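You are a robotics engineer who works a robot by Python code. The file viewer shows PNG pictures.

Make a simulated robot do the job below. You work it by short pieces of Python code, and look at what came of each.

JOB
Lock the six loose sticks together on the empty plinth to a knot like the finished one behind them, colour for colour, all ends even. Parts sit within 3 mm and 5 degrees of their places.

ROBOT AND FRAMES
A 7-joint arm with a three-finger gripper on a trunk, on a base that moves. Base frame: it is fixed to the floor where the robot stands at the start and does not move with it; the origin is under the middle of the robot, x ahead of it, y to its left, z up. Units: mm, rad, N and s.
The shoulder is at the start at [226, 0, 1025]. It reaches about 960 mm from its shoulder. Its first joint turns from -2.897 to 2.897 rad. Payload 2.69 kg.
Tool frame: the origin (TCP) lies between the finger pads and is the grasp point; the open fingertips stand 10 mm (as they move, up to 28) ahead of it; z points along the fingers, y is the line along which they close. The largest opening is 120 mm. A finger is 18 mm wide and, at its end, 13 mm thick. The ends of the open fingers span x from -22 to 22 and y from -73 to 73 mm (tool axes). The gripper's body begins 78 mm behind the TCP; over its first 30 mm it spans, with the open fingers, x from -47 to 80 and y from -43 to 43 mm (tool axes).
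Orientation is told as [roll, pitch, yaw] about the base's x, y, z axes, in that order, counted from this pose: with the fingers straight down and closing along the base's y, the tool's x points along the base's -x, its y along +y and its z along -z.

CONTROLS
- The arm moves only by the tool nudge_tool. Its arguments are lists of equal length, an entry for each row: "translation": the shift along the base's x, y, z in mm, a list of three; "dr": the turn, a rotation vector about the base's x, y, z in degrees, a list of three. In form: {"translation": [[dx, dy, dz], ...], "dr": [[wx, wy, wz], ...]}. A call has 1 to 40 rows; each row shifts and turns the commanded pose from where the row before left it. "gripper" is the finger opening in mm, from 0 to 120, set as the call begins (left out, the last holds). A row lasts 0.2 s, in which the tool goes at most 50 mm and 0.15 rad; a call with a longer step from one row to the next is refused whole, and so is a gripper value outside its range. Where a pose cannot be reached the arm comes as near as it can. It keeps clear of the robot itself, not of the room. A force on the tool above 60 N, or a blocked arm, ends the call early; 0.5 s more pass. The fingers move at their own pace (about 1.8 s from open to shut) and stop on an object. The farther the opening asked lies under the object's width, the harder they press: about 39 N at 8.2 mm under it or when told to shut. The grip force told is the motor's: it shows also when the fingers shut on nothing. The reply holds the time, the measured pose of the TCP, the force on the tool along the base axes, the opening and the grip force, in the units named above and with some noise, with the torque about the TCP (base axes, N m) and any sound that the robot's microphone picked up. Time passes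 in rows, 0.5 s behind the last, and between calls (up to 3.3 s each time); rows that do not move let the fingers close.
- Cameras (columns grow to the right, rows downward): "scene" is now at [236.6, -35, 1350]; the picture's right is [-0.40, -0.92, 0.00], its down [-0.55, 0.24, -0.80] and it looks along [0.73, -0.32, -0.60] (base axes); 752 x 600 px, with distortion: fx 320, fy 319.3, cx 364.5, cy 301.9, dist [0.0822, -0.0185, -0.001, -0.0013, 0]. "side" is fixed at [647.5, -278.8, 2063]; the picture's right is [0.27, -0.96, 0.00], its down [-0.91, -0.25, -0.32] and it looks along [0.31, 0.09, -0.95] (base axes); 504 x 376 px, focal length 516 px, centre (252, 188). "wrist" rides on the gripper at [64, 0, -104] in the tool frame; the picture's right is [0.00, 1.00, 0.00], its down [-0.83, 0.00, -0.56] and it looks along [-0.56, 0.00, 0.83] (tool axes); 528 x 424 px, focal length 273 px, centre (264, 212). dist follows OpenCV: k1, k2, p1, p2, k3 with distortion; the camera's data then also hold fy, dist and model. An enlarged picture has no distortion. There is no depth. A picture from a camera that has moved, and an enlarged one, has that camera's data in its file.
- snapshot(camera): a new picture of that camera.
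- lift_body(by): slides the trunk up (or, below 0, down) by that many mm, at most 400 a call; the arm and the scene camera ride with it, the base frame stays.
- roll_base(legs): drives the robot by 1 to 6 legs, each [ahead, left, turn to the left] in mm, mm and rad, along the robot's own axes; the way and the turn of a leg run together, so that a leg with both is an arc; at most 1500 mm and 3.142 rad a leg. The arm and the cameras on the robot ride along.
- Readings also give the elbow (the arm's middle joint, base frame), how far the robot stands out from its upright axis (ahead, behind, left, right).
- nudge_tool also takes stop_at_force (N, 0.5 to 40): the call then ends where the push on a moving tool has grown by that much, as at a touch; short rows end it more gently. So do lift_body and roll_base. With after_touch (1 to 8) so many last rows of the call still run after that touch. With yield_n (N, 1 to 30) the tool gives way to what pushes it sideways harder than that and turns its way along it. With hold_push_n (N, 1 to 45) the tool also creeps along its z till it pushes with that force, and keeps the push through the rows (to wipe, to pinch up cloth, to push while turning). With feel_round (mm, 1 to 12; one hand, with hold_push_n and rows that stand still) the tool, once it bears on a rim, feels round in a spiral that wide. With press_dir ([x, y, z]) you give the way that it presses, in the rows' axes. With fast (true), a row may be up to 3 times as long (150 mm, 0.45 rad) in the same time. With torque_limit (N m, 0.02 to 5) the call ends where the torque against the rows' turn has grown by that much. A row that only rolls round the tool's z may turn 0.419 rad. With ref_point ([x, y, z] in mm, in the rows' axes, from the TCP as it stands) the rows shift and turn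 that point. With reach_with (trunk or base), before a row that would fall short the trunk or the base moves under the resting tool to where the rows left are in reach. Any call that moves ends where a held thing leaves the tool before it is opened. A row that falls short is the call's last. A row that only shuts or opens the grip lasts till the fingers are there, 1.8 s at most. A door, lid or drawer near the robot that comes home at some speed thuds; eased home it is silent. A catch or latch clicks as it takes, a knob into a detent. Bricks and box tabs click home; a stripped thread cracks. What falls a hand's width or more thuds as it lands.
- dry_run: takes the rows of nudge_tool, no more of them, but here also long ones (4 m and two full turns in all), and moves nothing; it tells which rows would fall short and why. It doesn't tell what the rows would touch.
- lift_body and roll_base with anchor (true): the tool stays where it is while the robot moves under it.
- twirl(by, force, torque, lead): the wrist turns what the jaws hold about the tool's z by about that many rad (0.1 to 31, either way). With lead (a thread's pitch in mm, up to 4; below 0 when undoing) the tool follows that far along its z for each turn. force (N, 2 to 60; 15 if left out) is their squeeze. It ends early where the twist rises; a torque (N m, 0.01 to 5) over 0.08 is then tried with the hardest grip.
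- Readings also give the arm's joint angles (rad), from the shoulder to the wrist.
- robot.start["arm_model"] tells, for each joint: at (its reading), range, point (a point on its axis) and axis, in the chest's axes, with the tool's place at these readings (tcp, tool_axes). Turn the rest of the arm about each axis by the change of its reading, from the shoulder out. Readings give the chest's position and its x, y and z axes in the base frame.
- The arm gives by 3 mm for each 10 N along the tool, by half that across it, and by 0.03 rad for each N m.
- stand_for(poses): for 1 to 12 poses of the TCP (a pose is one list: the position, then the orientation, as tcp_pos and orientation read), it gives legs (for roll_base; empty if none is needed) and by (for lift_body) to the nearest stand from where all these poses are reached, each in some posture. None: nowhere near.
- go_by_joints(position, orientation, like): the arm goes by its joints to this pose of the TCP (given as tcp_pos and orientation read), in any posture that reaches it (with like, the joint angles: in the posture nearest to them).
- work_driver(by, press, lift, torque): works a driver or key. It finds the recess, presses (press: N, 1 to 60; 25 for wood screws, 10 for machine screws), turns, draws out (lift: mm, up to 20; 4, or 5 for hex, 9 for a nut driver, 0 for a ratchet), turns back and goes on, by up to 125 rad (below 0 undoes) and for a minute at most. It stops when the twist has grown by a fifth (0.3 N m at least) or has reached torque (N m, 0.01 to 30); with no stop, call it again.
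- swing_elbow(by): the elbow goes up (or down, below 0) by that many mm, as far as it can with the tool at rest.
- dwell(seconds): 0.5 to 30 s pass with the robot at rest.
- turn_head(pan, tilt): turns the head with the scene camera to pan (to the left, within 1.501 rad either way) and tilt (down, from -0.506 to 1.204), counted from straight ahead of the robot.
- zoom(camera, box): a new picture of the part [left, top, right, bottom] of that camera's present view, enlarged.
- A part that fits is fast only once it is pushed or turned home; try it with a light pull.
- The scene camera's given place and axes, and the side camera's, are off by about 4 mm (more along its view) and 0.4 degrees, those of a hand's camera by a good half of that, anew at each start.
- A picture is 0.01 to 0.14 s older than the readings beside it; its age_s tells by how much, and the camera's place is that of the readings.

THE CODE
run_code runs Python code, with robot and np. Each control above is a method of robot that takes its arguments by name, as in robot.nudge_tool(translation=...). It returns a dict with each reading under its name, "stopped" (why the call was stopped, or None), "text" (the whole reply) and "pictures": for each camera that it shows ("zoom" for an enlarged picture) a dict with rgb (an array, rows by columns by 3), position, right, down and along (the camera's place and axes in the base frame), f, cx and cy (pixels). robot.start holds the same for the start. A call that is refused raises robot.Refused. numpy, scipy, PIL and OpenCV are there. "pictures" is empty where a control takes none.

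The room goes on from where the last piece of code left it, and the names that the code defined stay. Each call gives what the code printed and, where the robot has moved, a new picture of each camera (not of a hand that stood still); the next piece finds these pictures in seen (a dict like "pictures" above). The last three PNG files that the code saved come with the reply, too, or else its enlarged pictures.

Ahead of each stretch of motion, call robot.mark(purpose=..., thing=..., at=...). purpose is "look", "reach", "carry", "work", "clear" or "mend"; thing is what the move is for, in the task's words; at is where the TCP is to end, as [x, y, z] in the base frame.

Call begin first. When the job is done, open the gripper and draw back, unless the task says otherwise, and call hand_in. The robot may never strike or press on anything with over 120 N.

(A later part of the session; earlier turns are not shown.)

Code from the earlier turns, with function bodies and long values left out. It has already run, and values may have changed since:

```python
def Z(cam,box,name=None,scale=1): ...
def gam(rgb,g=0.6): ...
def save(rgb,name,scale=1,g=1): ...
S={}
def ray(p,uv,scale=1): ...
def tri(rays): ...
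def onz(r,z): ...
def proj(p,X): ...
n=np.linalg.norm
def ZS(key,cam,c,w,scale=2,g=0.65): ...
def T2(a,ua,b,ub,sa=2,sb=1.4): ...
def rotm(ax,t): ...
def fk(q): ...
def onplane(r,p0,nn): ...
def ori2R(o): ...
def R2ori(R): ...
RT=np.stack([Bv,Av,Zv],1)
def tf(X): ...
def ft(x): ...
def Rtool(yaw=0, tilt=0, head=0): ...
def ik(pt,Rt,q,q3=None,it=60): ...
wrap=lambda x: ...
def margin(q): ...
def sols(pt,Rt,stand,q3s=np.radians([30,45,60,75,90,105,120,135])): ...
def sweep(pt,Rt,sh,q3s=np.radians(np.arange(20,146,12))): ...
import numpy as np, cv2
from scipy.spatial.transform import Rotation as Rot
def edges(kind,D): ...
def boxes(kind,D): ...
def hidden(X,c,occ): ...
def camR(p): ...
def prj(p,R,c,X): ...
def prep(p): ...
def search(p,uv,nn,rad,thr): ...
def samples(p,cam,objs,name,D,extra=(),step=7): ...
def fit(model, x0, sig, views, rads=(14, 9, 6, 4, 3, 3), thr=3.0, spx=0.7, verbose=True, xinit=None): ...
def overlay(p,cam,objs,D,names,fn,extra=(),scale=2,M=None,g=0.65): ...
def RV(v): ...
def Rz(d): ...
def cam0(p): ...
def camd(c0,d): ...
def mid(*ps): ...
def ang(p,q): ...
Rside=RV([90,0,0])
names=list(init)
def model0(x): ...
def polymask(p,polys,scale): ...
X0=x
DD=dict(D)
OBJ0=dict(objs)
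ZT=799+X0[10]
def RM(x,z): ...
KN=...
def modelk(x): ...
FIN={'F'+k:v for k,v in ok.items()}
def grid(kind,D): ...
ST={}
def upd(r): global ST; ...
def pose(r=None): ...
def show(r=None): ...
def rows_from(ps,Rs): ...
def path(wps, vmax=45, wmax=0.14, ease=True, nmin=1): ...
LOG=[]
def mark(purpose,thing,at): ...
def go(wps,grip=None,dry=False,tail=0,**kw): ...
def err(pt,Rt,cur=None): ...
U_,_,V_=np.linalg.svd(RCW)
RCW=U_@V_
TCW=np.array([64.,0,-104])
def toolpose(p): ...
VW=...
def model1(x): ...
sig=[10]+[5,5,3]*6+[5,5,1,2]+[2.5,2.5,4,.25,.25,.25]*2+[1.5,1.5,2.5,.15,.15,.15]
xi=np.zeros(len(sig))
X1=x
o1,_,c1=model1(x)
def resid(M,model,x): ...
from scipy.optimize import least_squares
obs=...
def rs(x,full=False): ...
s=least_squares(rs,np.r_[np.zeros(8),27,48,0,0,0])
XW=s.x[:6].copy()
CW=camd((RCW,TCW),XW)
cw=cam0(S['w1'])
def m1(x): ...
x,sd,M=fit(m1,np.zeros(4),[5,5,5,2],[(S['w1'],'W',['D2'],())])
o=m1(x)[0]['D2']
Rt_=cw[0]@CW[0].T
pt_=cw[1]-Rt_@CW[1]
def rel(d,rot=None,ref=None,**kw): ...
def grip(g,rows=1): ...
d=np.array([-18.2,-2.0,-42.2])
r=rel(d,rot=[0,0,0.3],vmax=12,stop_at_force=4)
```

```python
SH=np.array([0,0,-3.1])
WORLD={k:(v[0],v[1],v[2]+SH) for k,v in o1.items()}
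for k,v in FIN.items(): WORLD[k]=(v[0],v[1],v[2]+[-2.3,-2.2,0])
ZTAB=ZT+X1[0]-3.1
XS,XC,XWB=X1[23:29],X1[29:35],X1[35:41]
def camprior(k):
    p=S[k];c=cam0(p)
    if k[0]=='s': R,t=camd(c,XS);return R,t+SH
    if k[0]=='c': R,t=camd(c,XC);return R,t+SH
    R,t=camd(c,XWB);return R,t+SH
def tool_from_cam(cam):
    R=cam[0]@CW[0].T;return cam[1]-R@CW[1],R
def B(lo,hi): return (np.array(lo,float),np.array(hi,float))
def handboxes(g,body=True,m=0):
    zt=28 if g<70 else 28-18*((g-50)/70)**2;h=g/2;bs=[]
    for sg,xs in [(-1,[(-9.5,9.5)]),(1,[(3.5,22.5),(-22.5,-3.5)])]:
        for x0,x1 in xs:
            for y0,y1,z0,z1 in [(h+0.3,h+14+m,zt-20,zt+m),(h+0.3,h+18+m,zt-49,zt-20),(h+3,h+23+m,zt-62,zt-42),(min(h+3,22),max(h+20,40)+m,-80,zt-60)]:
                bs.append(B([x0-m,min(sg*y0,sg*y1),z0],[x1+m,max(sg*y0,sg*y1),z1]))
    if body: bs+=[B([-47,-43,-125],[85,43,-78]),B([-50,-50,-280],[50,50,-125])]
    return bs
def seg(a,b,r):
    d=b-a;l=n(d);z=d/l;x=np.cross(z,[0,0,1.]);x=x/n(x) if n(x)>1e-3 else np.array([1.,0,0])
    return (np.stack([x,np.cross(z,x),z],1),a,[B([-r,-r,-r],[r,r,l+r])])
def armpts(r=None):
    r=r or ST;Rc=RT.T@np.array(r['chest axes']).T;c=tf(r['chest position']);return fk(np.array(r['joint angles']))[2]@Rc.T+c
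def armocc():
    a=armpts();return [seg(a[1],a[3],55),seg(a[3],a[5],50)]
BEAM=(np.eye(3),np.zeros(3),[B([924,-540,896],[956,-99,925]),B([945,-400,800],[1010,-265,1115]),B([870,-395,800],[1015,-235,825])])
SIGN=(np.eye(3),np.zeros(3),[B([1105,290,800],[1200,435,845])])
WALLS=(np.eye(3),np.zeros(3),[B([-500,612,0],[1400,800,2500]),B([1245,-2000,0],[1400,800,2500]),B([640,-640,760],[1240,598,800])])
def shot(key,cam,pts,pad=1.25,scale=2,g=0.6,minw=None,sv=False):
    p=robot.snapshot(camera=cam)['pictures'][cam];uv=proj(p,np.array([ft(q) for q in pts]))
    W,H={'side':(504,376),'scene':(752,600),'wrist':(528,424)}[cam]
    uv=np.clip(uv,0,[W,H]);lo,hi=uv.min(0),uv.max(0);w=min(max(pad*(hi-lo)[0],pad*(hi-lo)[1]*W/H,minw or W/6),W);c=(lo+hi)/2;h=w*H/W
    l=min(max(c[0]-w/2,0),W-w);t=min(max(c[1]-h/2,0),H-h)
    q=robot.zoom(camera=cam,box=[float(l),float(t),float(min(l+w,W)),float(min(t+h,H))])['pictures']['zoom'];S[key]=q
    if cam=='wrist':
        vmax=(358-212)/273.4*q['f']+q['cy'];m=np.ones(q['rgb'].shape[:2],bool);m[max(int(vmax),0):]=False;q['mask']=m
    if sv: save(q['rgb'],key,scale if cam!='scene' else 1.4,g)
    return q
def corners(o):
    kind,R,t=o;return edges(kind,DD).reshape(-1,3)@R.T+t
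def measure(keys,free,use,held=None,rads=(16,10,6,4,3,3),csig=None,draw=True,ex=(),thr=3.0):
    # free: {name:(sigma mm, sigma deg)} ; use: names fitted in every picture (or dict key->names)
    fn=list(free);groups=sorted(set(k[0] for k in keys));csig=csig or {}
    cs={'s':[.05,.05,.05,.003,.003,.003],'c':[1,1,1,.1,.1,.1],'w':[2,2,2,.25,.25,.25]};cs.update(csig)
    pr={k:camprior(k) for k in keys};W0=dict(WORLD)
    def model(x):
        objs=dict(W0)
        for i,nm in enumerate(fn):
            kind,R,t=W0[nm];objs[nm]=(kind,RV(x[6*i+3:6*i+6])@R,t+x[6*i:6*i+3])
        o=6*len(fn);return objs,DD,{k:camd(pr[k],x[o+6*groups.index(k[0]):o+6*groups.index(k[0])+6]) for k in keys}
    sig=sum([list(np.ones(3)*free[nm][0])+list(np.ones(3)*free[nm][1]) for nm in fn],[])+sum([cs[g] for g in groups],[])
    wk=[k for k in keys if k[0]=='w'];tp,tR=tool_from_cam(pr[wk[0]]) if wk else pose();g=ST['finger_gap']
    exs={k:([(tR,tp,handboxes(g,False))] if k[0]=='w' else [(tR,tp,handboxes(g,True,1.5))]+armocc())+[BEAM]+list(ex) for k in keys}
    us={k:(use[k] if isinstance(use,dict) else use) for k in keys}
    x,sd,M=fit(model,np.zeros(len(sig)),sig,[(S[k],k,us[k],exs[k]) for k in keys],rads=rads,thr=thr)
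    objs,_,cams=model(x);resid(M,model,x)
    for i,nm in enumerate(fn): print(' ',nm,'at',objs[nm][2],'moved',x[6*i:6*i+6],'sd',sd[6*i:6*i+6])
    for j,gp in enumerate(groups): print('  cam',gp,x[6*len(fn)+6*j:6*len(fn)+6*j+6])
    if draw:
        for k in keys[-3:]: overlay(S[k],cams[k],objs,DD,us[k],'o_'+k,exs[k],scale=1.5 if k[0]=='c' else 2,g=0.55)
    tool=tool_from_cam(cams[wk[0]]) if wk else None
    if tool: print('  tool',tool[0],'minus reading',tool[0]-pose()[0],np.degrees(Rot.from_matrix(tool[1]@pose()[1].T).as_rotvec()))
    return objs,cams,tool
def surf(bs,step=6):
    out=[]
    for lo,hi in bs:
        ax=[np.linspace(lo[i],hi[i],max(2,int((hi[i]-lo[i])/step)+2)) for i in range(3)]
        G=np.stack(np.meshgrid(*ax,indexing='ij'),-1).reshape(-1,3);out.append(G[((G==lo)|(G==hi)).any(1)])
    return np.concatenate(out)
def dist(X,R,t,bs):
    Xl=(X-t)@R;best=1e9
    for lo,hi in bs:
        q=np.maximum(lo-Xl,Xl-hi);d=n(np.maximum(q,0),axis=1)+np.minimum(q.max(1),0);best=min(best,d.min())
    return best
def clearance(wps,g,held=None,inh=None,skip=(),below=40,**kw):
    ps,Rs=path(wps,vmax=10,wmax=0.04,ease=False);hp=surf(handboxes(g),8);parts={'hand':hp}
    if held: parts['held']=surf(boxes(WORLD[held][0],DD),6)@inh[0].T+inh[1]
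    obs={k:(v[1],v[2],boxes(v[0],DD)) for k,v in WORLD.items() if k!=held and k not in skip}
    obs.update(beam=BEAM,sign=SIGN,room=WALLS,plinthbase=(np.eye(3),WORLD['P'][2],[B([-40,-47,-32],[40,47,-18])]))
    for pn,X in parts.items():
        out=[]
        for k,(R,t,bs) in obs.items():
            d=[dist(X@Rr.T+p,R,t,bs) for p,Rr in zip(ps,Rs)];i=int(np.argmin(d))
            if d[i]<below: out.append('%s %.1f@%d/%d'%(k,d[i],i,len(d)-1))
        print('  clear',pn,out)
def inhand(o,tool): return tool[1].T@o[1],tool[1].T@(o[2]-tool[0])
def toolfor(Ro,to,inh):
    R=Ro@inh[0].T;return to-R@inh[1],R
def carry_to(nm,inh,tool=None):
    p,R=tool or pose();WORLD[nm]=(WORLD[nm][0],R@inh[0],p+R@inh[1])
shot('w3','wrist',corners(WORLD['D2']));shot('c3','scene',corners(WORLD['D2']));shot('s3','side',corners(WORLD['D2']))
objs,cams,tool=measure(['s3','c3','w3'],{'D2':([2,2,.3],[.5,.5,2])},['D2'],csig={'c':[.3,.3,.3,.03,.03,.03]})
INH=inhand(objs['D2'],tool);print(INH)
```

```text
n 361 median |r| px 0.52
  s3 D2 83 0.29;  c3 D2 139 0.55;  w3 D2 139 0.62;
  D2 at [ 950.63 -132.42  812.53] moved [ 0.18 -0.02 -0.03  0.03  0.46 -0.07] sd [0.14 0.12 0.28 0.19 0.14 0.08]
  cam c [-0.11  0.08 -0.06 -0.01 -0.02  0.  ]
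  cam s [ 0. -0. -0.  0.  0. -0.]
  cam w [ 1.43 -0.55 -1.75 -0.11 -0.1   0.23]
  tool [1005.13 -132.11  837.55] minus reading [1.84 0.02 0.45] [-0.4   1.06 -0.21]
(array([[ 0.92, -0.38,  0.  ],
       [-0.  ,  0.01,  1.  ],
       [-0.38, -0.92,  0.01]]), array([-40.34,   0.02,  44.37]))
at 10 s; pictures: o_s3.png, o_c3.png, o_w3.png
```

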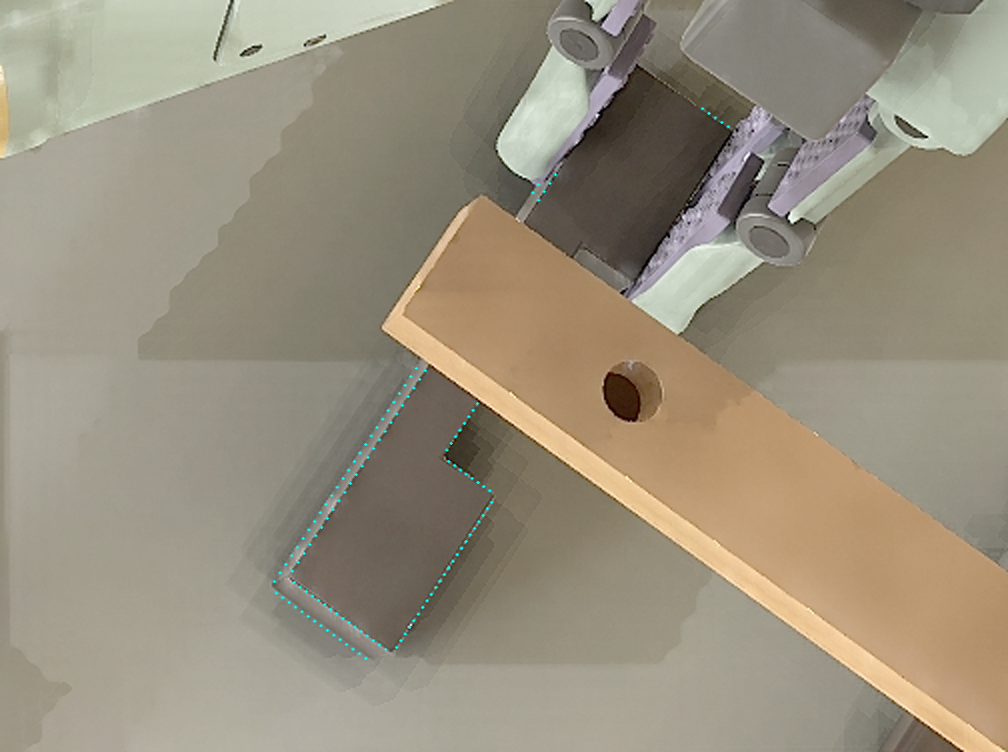

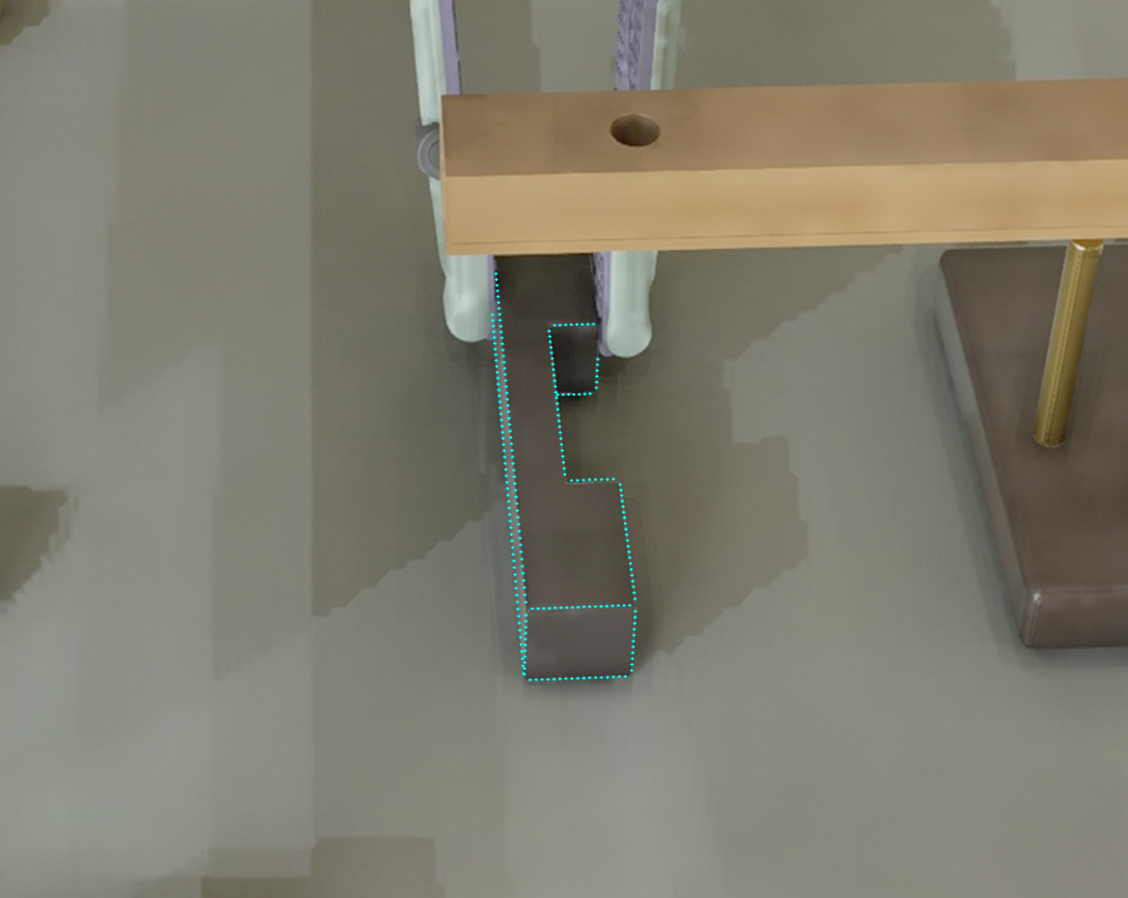

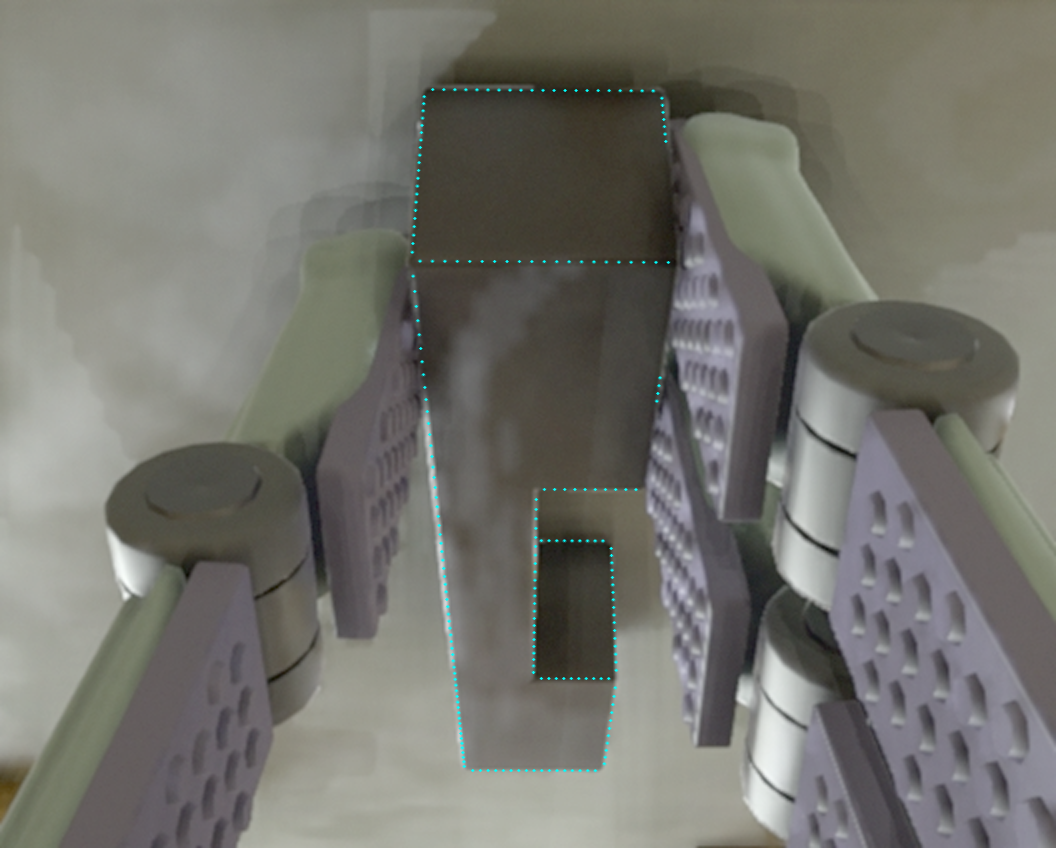

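```python
Rs_=[]
for k,r_ in [('w_a',robot.start),('w1',LOG[0]),('w3',ST)]:
    Rs_.append(pose(r_)[1].T@camprior(k)[0])
Rm=Rot.from_matrix(np.array(Rs_)).mean().as_matrix();print([np.degrees(Rot.from_matrix(Rm.T@q).as_rotvec()) for q in Rs_])
tip=np.array([0,0,25.]);tc=CW[0].T@(tip-CW[1]);CW=(Rm,tip-Rm@tc);print(CW[1])
tool=tool_from_cam(cams['w3']);print(tool[0]-pose()[0],np.degrees(Rot.from_matrix(tool[1]@pose()[1].T).as_rotvec()))
d2=('notch',Rz(0.3)@Rside,objs['D2'][2])
INH=inhand(d2,pose());print(INH)
def knot(nm,dz=(0,0,0)):
    kind,Rl,t=KN[nm];Rp=WORLD['P'][1];return Rp@Rl,WORLD['P'][2]+Rp@(np.array(t)+[0,0,47.1]+np.array(dz,float))
print(WORLD['P'][2],DD['H'])
Ro,to=knot('DL',[0,0.2,18+9]);pT,RTl=toolfor(Ro,to,INH);print(pT,RTl)
p0,R0_=pose()
wps=[(p0,R0_),(p0+[4,18,20],R0_),([1005,-25,885],Rtool(180,-16)),([965,130,965],Rtool(180,25)),(pT+[0,-22,22],Rtool(180,62)),(pT,RTl)]
clearance(wps,25,'D2',INH);t=go(wps,dry=True)
```

```text
[array([-0.05,  0.  ,  0.04]), array([ 0.04,  0.01, -0.  ]), array([ 0.01, -0.01, -0.04])]
[  63.51   -1.68 -100.98]
[ 1.45 -0.09  0.61] [-0.1   0.1  -0.19]
(array([[ 0.93, -0.37, -0.  ],
       [ 0.  , -0.  ,  1.  ],
       [-0.37, -0.93,  0.  ]]), array([-39.62,  -0.02,  42.51]))
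[918.77 272.52 831.81] 18.20920785332574
[894.23 285.81 958.57] [[ 0.37 -0.    0.93]
 [-0.   -1.   -0.  ]
 [ 0.93  0.   -0.37]]
  clear hand ['beam 32.7@8/50', 'room 2.7@0/50']
  clear held ['D1 11.3@15/50', 'P 9.0@50/50', 'room -0.1@0/50', 'plinthbase 27.0@50/50']
15 rows: every row is in reach
at 10 s; pictures: scene, wrist, side
```

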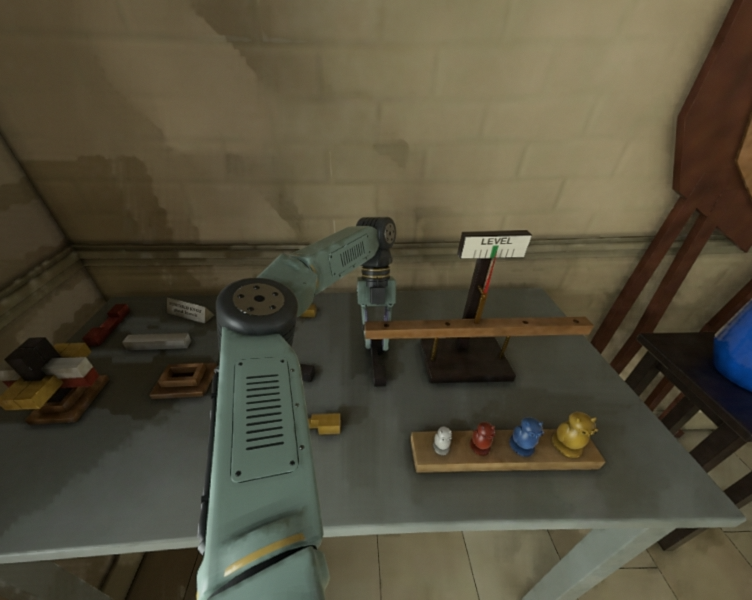

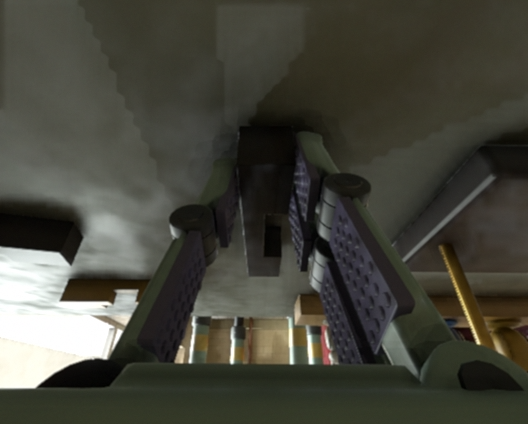

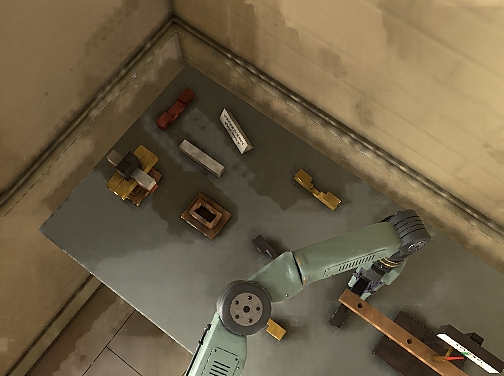

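```python
wps=[(p0,R0_),(p0+[4,16,22],R0_),([1008,-35,897],Rtool(180,-19)),([968,120,978],Rtool(180,20)),(pT+[0,-22,25],Rtool(180,62)),(pT,RTl)]
clearance(wps,25,'D2',INH);t=go(wps,dry=True,wmax=0.11,vmax=40)
if 'every row' in t:
    mark('carry','first dark stick',pT)
    r=go(wps,wmax=0.11,vmax=40);err(pT,RTl)
carry_to('D2',INH)
def three(tag,pts,wpts=None,**kw):
    shot('s'+tag,'side',pts,**kw);shot('c'+tag,'scene',pts,**kw);shot('w'+tag,'wrist',pts if wpts is None else wpts,**kw);return ['s'+tag,'c'+tag,'w'+tag]
ks=three('4',np.r_[corners(WORLD['D2']),corners(WORLD['P'])],pad=1.1)
objs,cams,tool=measure(ks,{'D2':(3,1.5)},['D2','P'])
```

```text
clear hand ['beam 30.7@9/52', 'room 2.7@0/52']
  clear held ['D1 32.2@15/52', 'P 9.0@52/52', 'beam 31.6@7/52', 'room -0.1@0/52', 'plinthbase 27.0@52/52']
19 rows: every row is in reach
t 14.7 tcp(b,a,z) [893.76 284.92 958.  ] F [-0.66 -0.79 -0.9 ] gap 25.6 grip 35.5 stopped None
  q [-1.61  1.38  1.4   2.11  1.83  0.64 -0.18] elbow [326. 289. 960.] chest z 1024.9
{"joints allow a turn about the tool's z of": [3.142, -3.142]}
  off target [-0.47 -0.89 -0.57] [0.11 0.33 0.08]
n 723 median |r| px 0.40
  s4 D2 60 0.31;  s4 P 116 0.18;  c4 D2 135 0.56;  c4 P 190 0.42;  w4 D2 146 0.53;  w4 P 76 0.36;
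  D2 at [916.87 285.62 905.9 ] moved [-1.16  0.65  0.7   0.52 -0.22  0.13] sd [0.1  0.1  0.19 0.06 0.06 0.2 ]
  cam c [ 0.63 -0.3  -1.25  0.01 -0.   -0.03]
  cam s [-0.    0.01 -0.   -0.    0.   -0.  ]
  cam w [ 3.3  -3.53 -2.51  0.26 -0.37  0.38]
  tool [892.73 284.96 958.79] minus reading [-1.02  0.05  0.79] [ 0.58 -0.24 -0.02]
at 15 s; pictures: scene, wrist, side, o_s4.png, o_c4.png, o_w4.png
```

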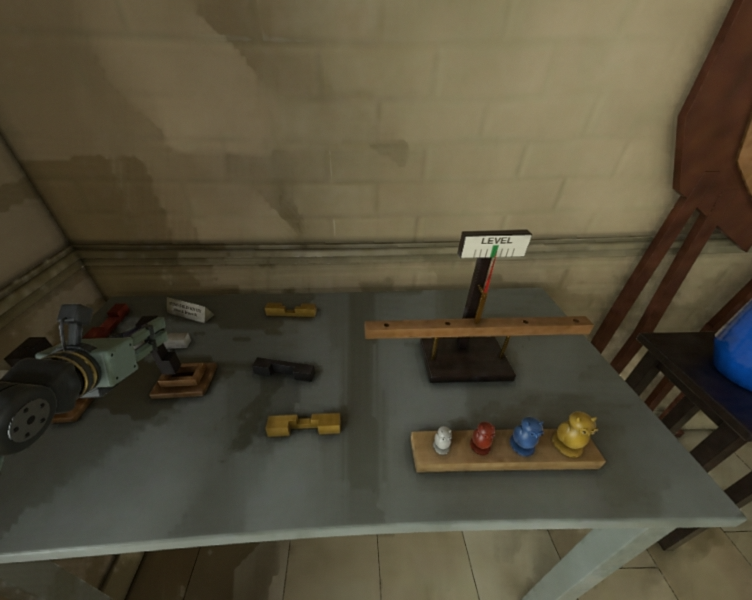

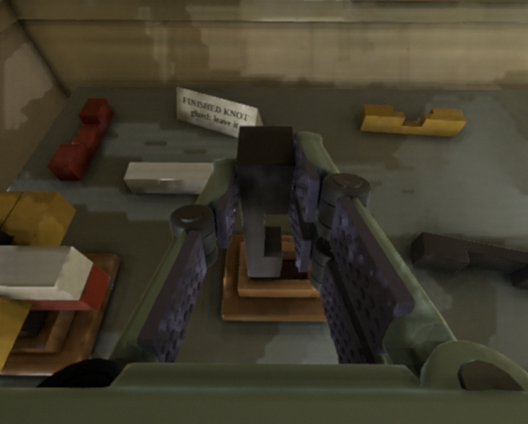

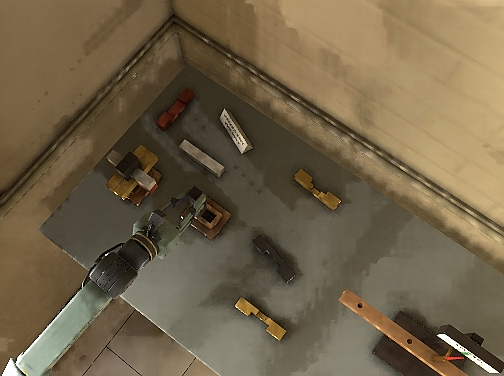

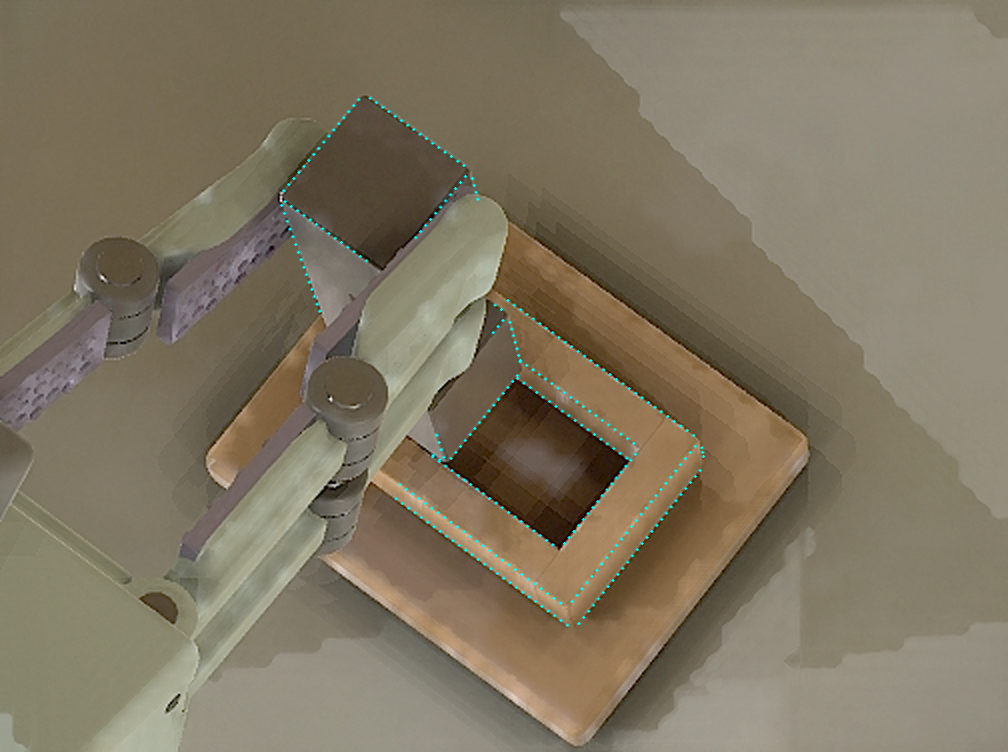

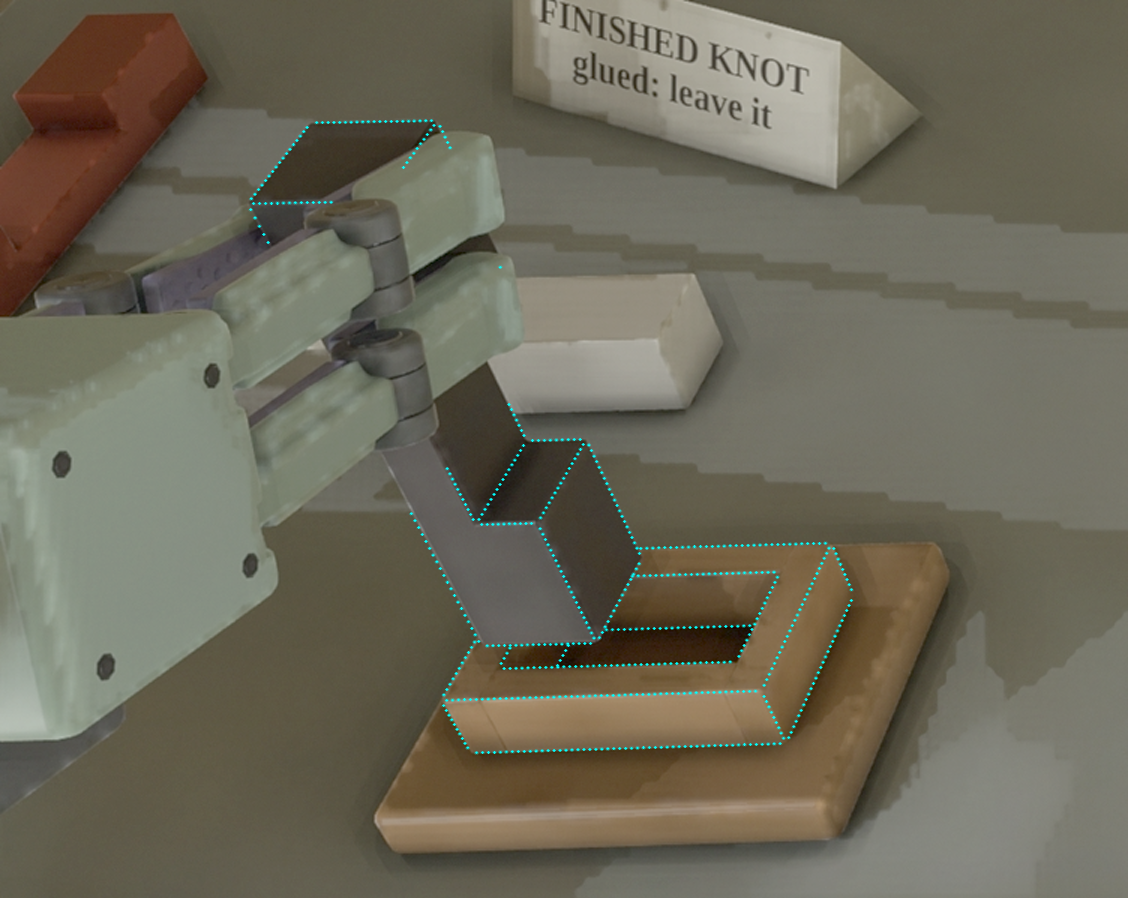

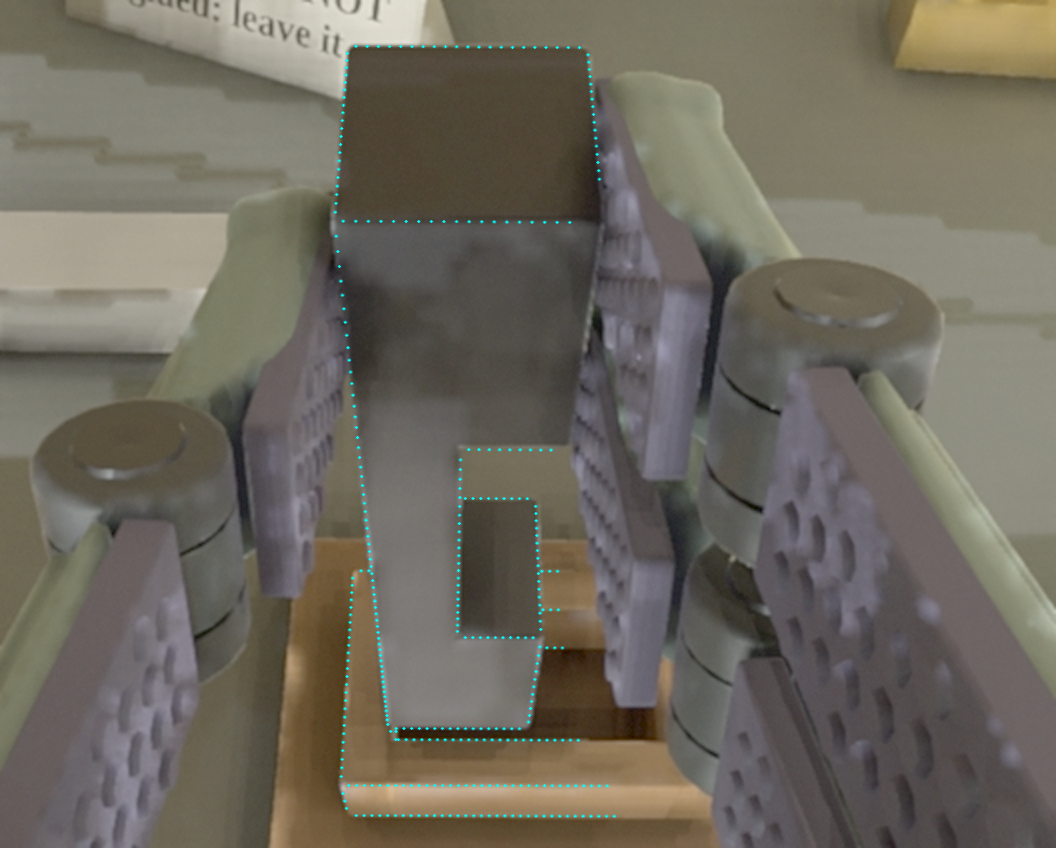

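```python
def offby(o,tgt):
    Ro,to=tgt;return to-o[2],np.degrees(Rot.from_matrix(Ro@o[1].T).as_rotvec())
def moveobj(nm,tgt,extra=(0,0,0),rot=True,**kw):
    o=WORLD[nm];d,w=offby(o,tgt);p,R=pose()
    if not rot: w=np.zeros(3)
    print('  correct',d,w)
    r=rel(d+np.array(extra),rot=w,ref=o[2],**kw)
    if not r['stopped']: WORLD[nm]=(o[0],RV(w)@o[1],o[2]+d+np.array(extra))
    else: WORLD[nm]=(o[0],RV(w)@o[1],o[2]+pose()[0]-p)
    return r
WORLD['D2']=objs['D2'];print(offby(WORLD['D2'],knot('DL')))
mark('carry','first dark stick',pose()[0]+[2,0,-7])
moveobj('D2',knot('DL',[0,0.1,18+2]),nmin=2)
ks=three('5',np.r_[corners(WORLD['D2']),corners(WORLD['P'])],pad=1.1)
objs,cams,tool=measure(ks,{'D2':(3,1.5)},['D2','P'],csig={'w':[4,4,4,.5,.5,.5]},draw=False);WORLD['D2']=objs['D2'];print(offby(WORLD['D2'],knot('DL')))
print(cam0(S['w5'])[1]-cam0(S['w4'])[1])
```

```text
(array([  1.93,  -0.09, -26.99]), array([-0.63, -0.12, -0.21]))
  correct [ 1.94  0.01 -6.99] [-0.63 -0.12 -0.21]
t 15.6 tcp(b,a,z) [896.08 284.74 951.5 ] F [-0.57 -0.75  0.  ] gap 25.6 grip 35.0 stopped None
  q [-1.6   1.37  1.41  2.1   1.83  0.64 -0.18] elbow [326. 291. 958.] chest z 1024.9
{"joints allow a turn about the tool's z of": [3.84, -3.142]}
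n 713 median |r| px 0.37
  s5 D2 59 0.25;  s5 P 110 0.20;  c5 D2 133 0.62;  c5 P 180 0.46;  w5 D2 148 0.42;  w5 P 83 0.29;
  D2 at [918.81 285.59 899.54] moved [ 0.   -0.03  0.63 -0.15 -0.03 -0.04] sd [0.1  0.1  0.19 0.06 0.06 0.21]
  cam c [ 0.69 -0.18 -0.85  0.   -0.01  0.  ]
  cam s [-0.    0.01 -0.   -0.    0.   -0.  ]
  cam w [ 2.12 -2.65 -3.09  0.32 -0.35  0.43]
  tool [894.13 285.67 952.56] minus reading [-1.95  0.94  1.06] [ 0.64 -0.43 -0.02]
(array([ -0.  ,  -0.07, -20.63]), array([0.15, 0.03, 0.04]))
[ 1.92  0.85 -6.6 ]
at 16 s; pictures: scene, wrist, side, 072_zoom.png, 074_zoom.png, 076_zoom.png
```

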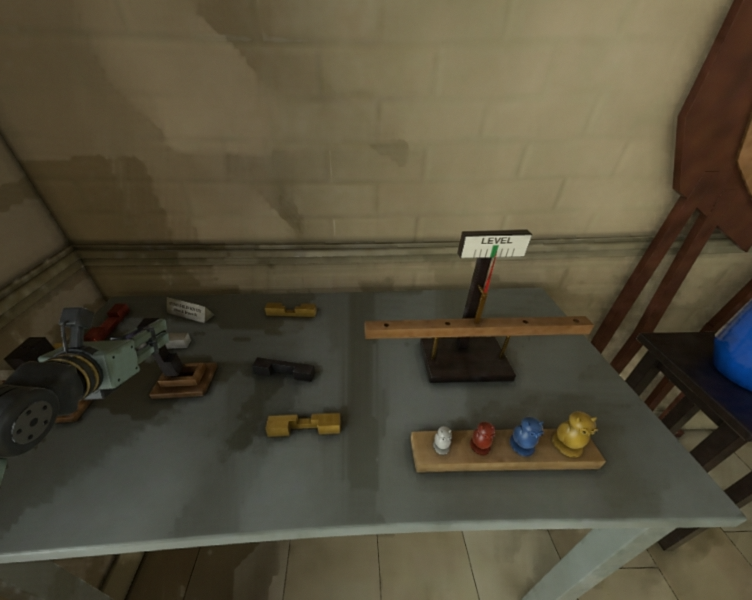

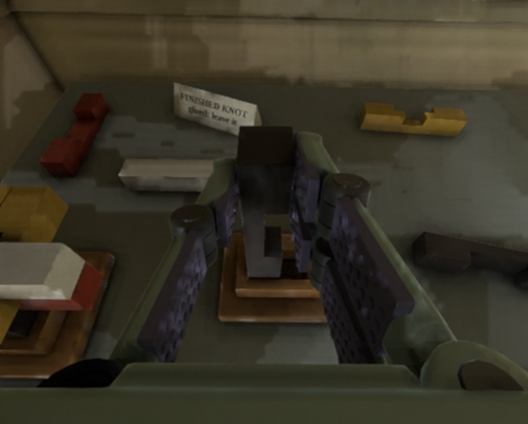

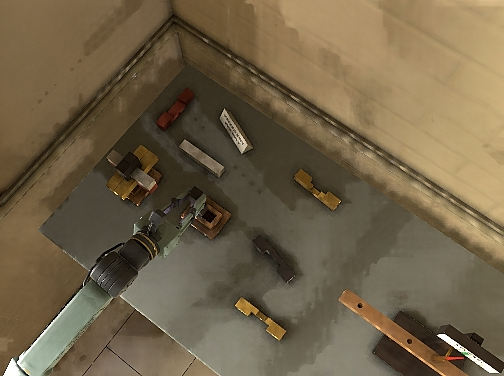

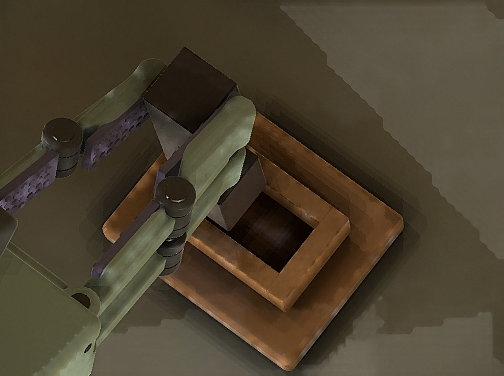

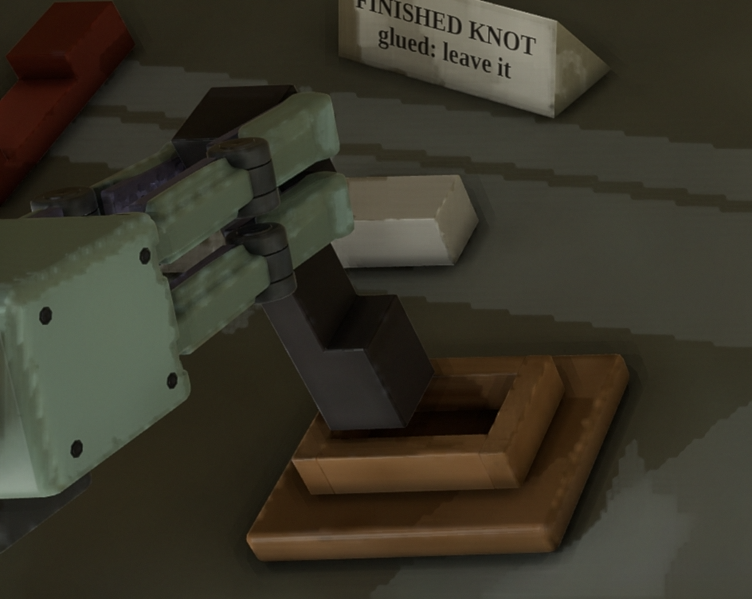

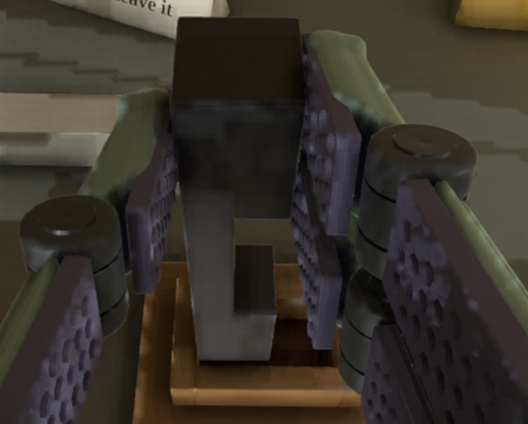

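```python
mark('carry','first dark stick',pose()[0]+[0,0,-21])
r=moveobj('D2',knot('DL',[0,0.15,-0.3]),vmax=2.5,stop_at_force=4,tail=2)
print(r['text'])
ks=three('6',np.r_[corners(WORLD['D2']),corners(WORLD['P'])],pad=1.1)
objs,cams,tool=measure(ks,{'D2':(3,1.5)},['D2','P'],csig={'w':[4,4,4,.5,.5,.5]},draw=False);WORLD['D2']=objs['D2'];print(offby(WORLD['D2'],knot('DL')))
```

```text
correct [ -0.     0.08 -20.93] [0.15 0.03 0.04]
t 18.1 tcp(b,a,z) [894.71 286.89 931.2 ] F [-1.1  -0.21  3.3 ] gap 25.6 grip 35.2 stopped None
  q [-1.61  1.33  1.45  2.1   1.87  0.62 -0.17] elbow [327. 287. 943.] chest z 1024.9
{'mean force': [-0.63, -0.14, 2.8], "joints allow a turn about the tool's z of": [4.538, -3.142]}
clock: 18.1
tcp_pos: [938.1, -52.8, 931.2]
orientation: [0.03, 1.186, 2.8]
ft_force: [-1.1, 0.2, 3.3]
mean force: [-0.63, -0.14, 2.8]
moment: [-0.01, -0.03, -0.03]
finger_gap: 25.6
finger_force: 35.2
joint angles: [-1.614, 1.33, 1.447, 2.105, 1.866, 0.616, -0.166]
elbow: [408.4, 151.1, 942.9]
joints allow a turn about the tool's z of: [4.538, -3.142]
trunk travel left (down, up): [-602.0, 11.0]
robot x, y, heading: [161.1, -198.7, -0.002]
stands out: [817.0, 306.0, 423.0, 306.0]
chest position: [283.3, -199.9, 1024.9]
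chest axes: [[1.0, -0.0033, 0.0003], [0.0033, 1.0, 0.0001], [-0.0003, -0.0001, 1.0]]
head pan, tilt: [-0.41, 0.646]
n 667 median |r| px 0.40
  s6 D2 56 0.34;  s6 P 105 0.21;  c6 D2 103 0.61;  c6 P 174 0.40;  w6 D2 142 0.56;  w6 P 87 0.45;
  D2 at [918.74 285.81 879.12] moved [-0.06  0.13  0.51 -0.13 -0.08 -0.12] sd [0.11 0.1  0.2  0.06 0.07 0.22]
  cam c [ 0.46  0.01 -0.85  0.03 -0.   -0.03]
  cam s [ 0.    0.01 -0.   -0.    0.   -0.  ]
  cam w [ 1.93 -3.5  -2.06  0.28 -0.31  0.48]
  tool [894.36 285.84 931.84] minus reading [-0.36 -1.05  0.64] [ 0.62 -0.4  -0.06]
(array([ 0.06, -0.28, -0.21]), array([0.13, 0.08, 0.12]))
at 18 s; pictures: scene, wrist, side, 080_zoom.png, 082_zoom.png, 084_zoom.png
```

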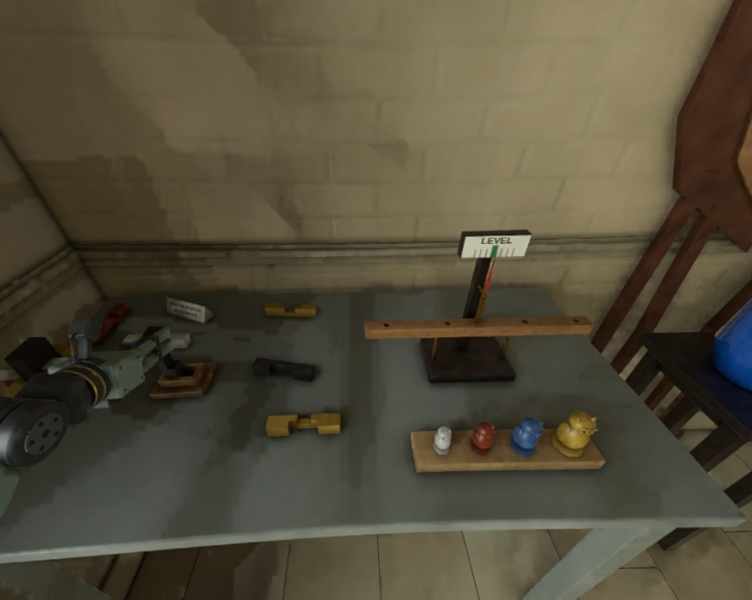

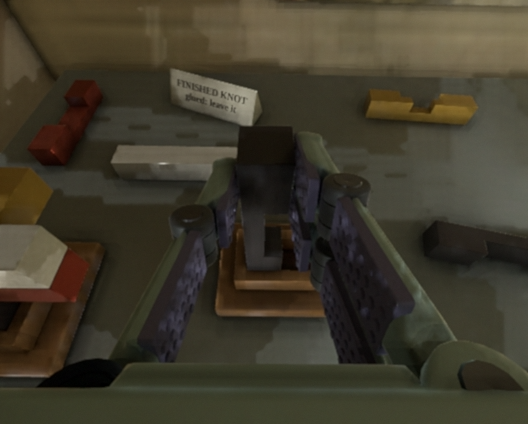

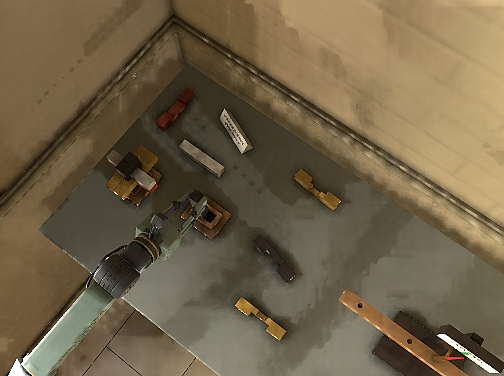

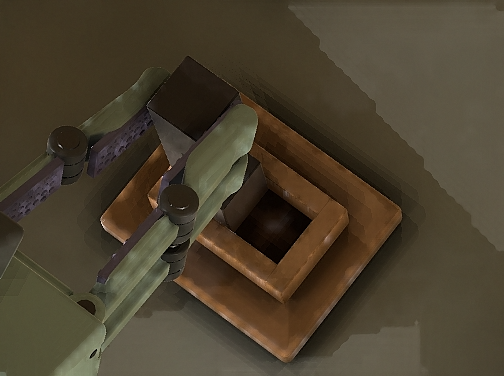

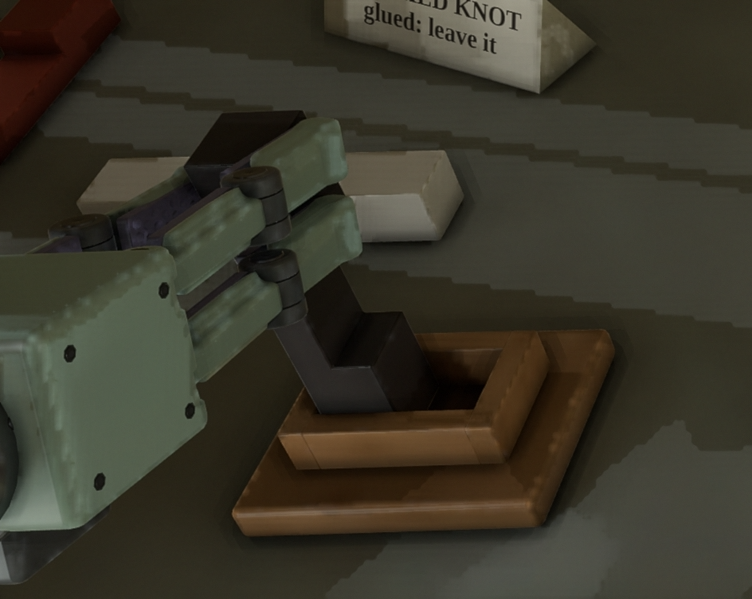

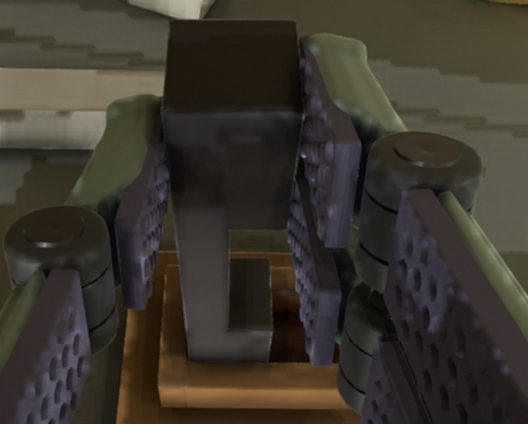

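```python
kind,Ro,to=WORLD['D1'];yaw=np.degrees(np.arctan2(Ro[1,0],Ro[0,0]));print(yaw,Ro[:,2])
Rg=Rtool(yaw,20,yaw)
tipc=to+Ro[:,0]*13-Ro[:,2]*6.5;tipc[2]=ZTAB+22.5*np.sin(np.radians(20))+2.5
pg=tipc-28*Rg[:,2];pre=pg-42*Rg[:,2];print(pg,pre,Rg)
p0,R0_=pose()
wps=[(p0,R0_),(p0-48*R0_[:,2],R0_),([845,205,960],Rtool(195,50,-15)),([905,110,925],Rtool(238,26,-70)),(pre,Rg)]
clearance(wps,44);t=go(wps,dry=True,wmax=0.13)
if 'every row' in t:
    mark('clear','first dark stick',p0-48*R0_[:,2]);grip(44)
    mark('reach','second dark stick',pre)
    r=go(wps,wmax=0.13);err(pre,Rg)
    ks=three('7',corners(WORLD['D1']),pad=1.2)
    objs,cams,tool=measure(ks,{'D1':([1,1,.1],[.05,.05,.5])},['D1'],csig={'w':[4,4,4,.5,.5,.5]})
```

```text
-103.52546902720105 [-0.97  0.23  0.  ]
[935.72  68.12 836.47] [939.08  82.08 875.93] [[ 0.22  0.97 -0.08]
 [ 0.91 -0.23 -0.33]
 [-0.34 -0.   -0.94]]
  clear hand ['D1 23.3@58/58', 'D2 8.6@2/58']
19 rows: every row is in reach
t 18.9 tcp(b,a,z) [894.87 286.2  929.4 ] F [-0.11  0.28  0.9 ] gap 43.4 grip 0.0 stopped None
  q [-1.61  1.33  1.45  2.1   1.87  0.61 -0.16] elbow [325. 288. 941.] chest z 1024.8
t 23.2 tcp(b,a,z) [940.13  82.06 872.8 ] F [-0.29 -0.65  0.5 ] gap 43.4 grip 0.0 stopped None
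  q [-0.76  1.87  1.71  1.5   0.91  1.43 -1.63] elbow [ 612.  249. 1129.] chest z 1024.9
{"joints allow a turn about the tool's z of": [4.712, -1.571]}
  off target [ 1.06 -0.02 -3.13] [-0.08  0.13  0.15]
n 400 median |r| px 0.57
  s7 D1 98 0.46;  c7 D1 164 0.85;  w7 D1 138 0.52;
  D1 at [930.26  73.04 812.55] moved [ 0.07  0.07 -0.01  0.01  0.01 -0.07] sd [0.12 0.14 0.1  0.05 0.05 0.11]
  cam c [ 0.22 -0.01 -1.49  0.04 -0.04 -0.05]
  cam s [ 0. -0.  0.  0.  0. -0.]
  cam w [ 2.4  -1.04 -1.58 -0.25 -0.41  0.12]
  tool [940.3   82.02 875.27] minus reading [ 0.17 -0.04  2.47] [-0.25  0.2  -0.6 ]
at 23 s; pictures: scene, wrist, side, o_s7.png, o_c7.png, o_w7.png
```

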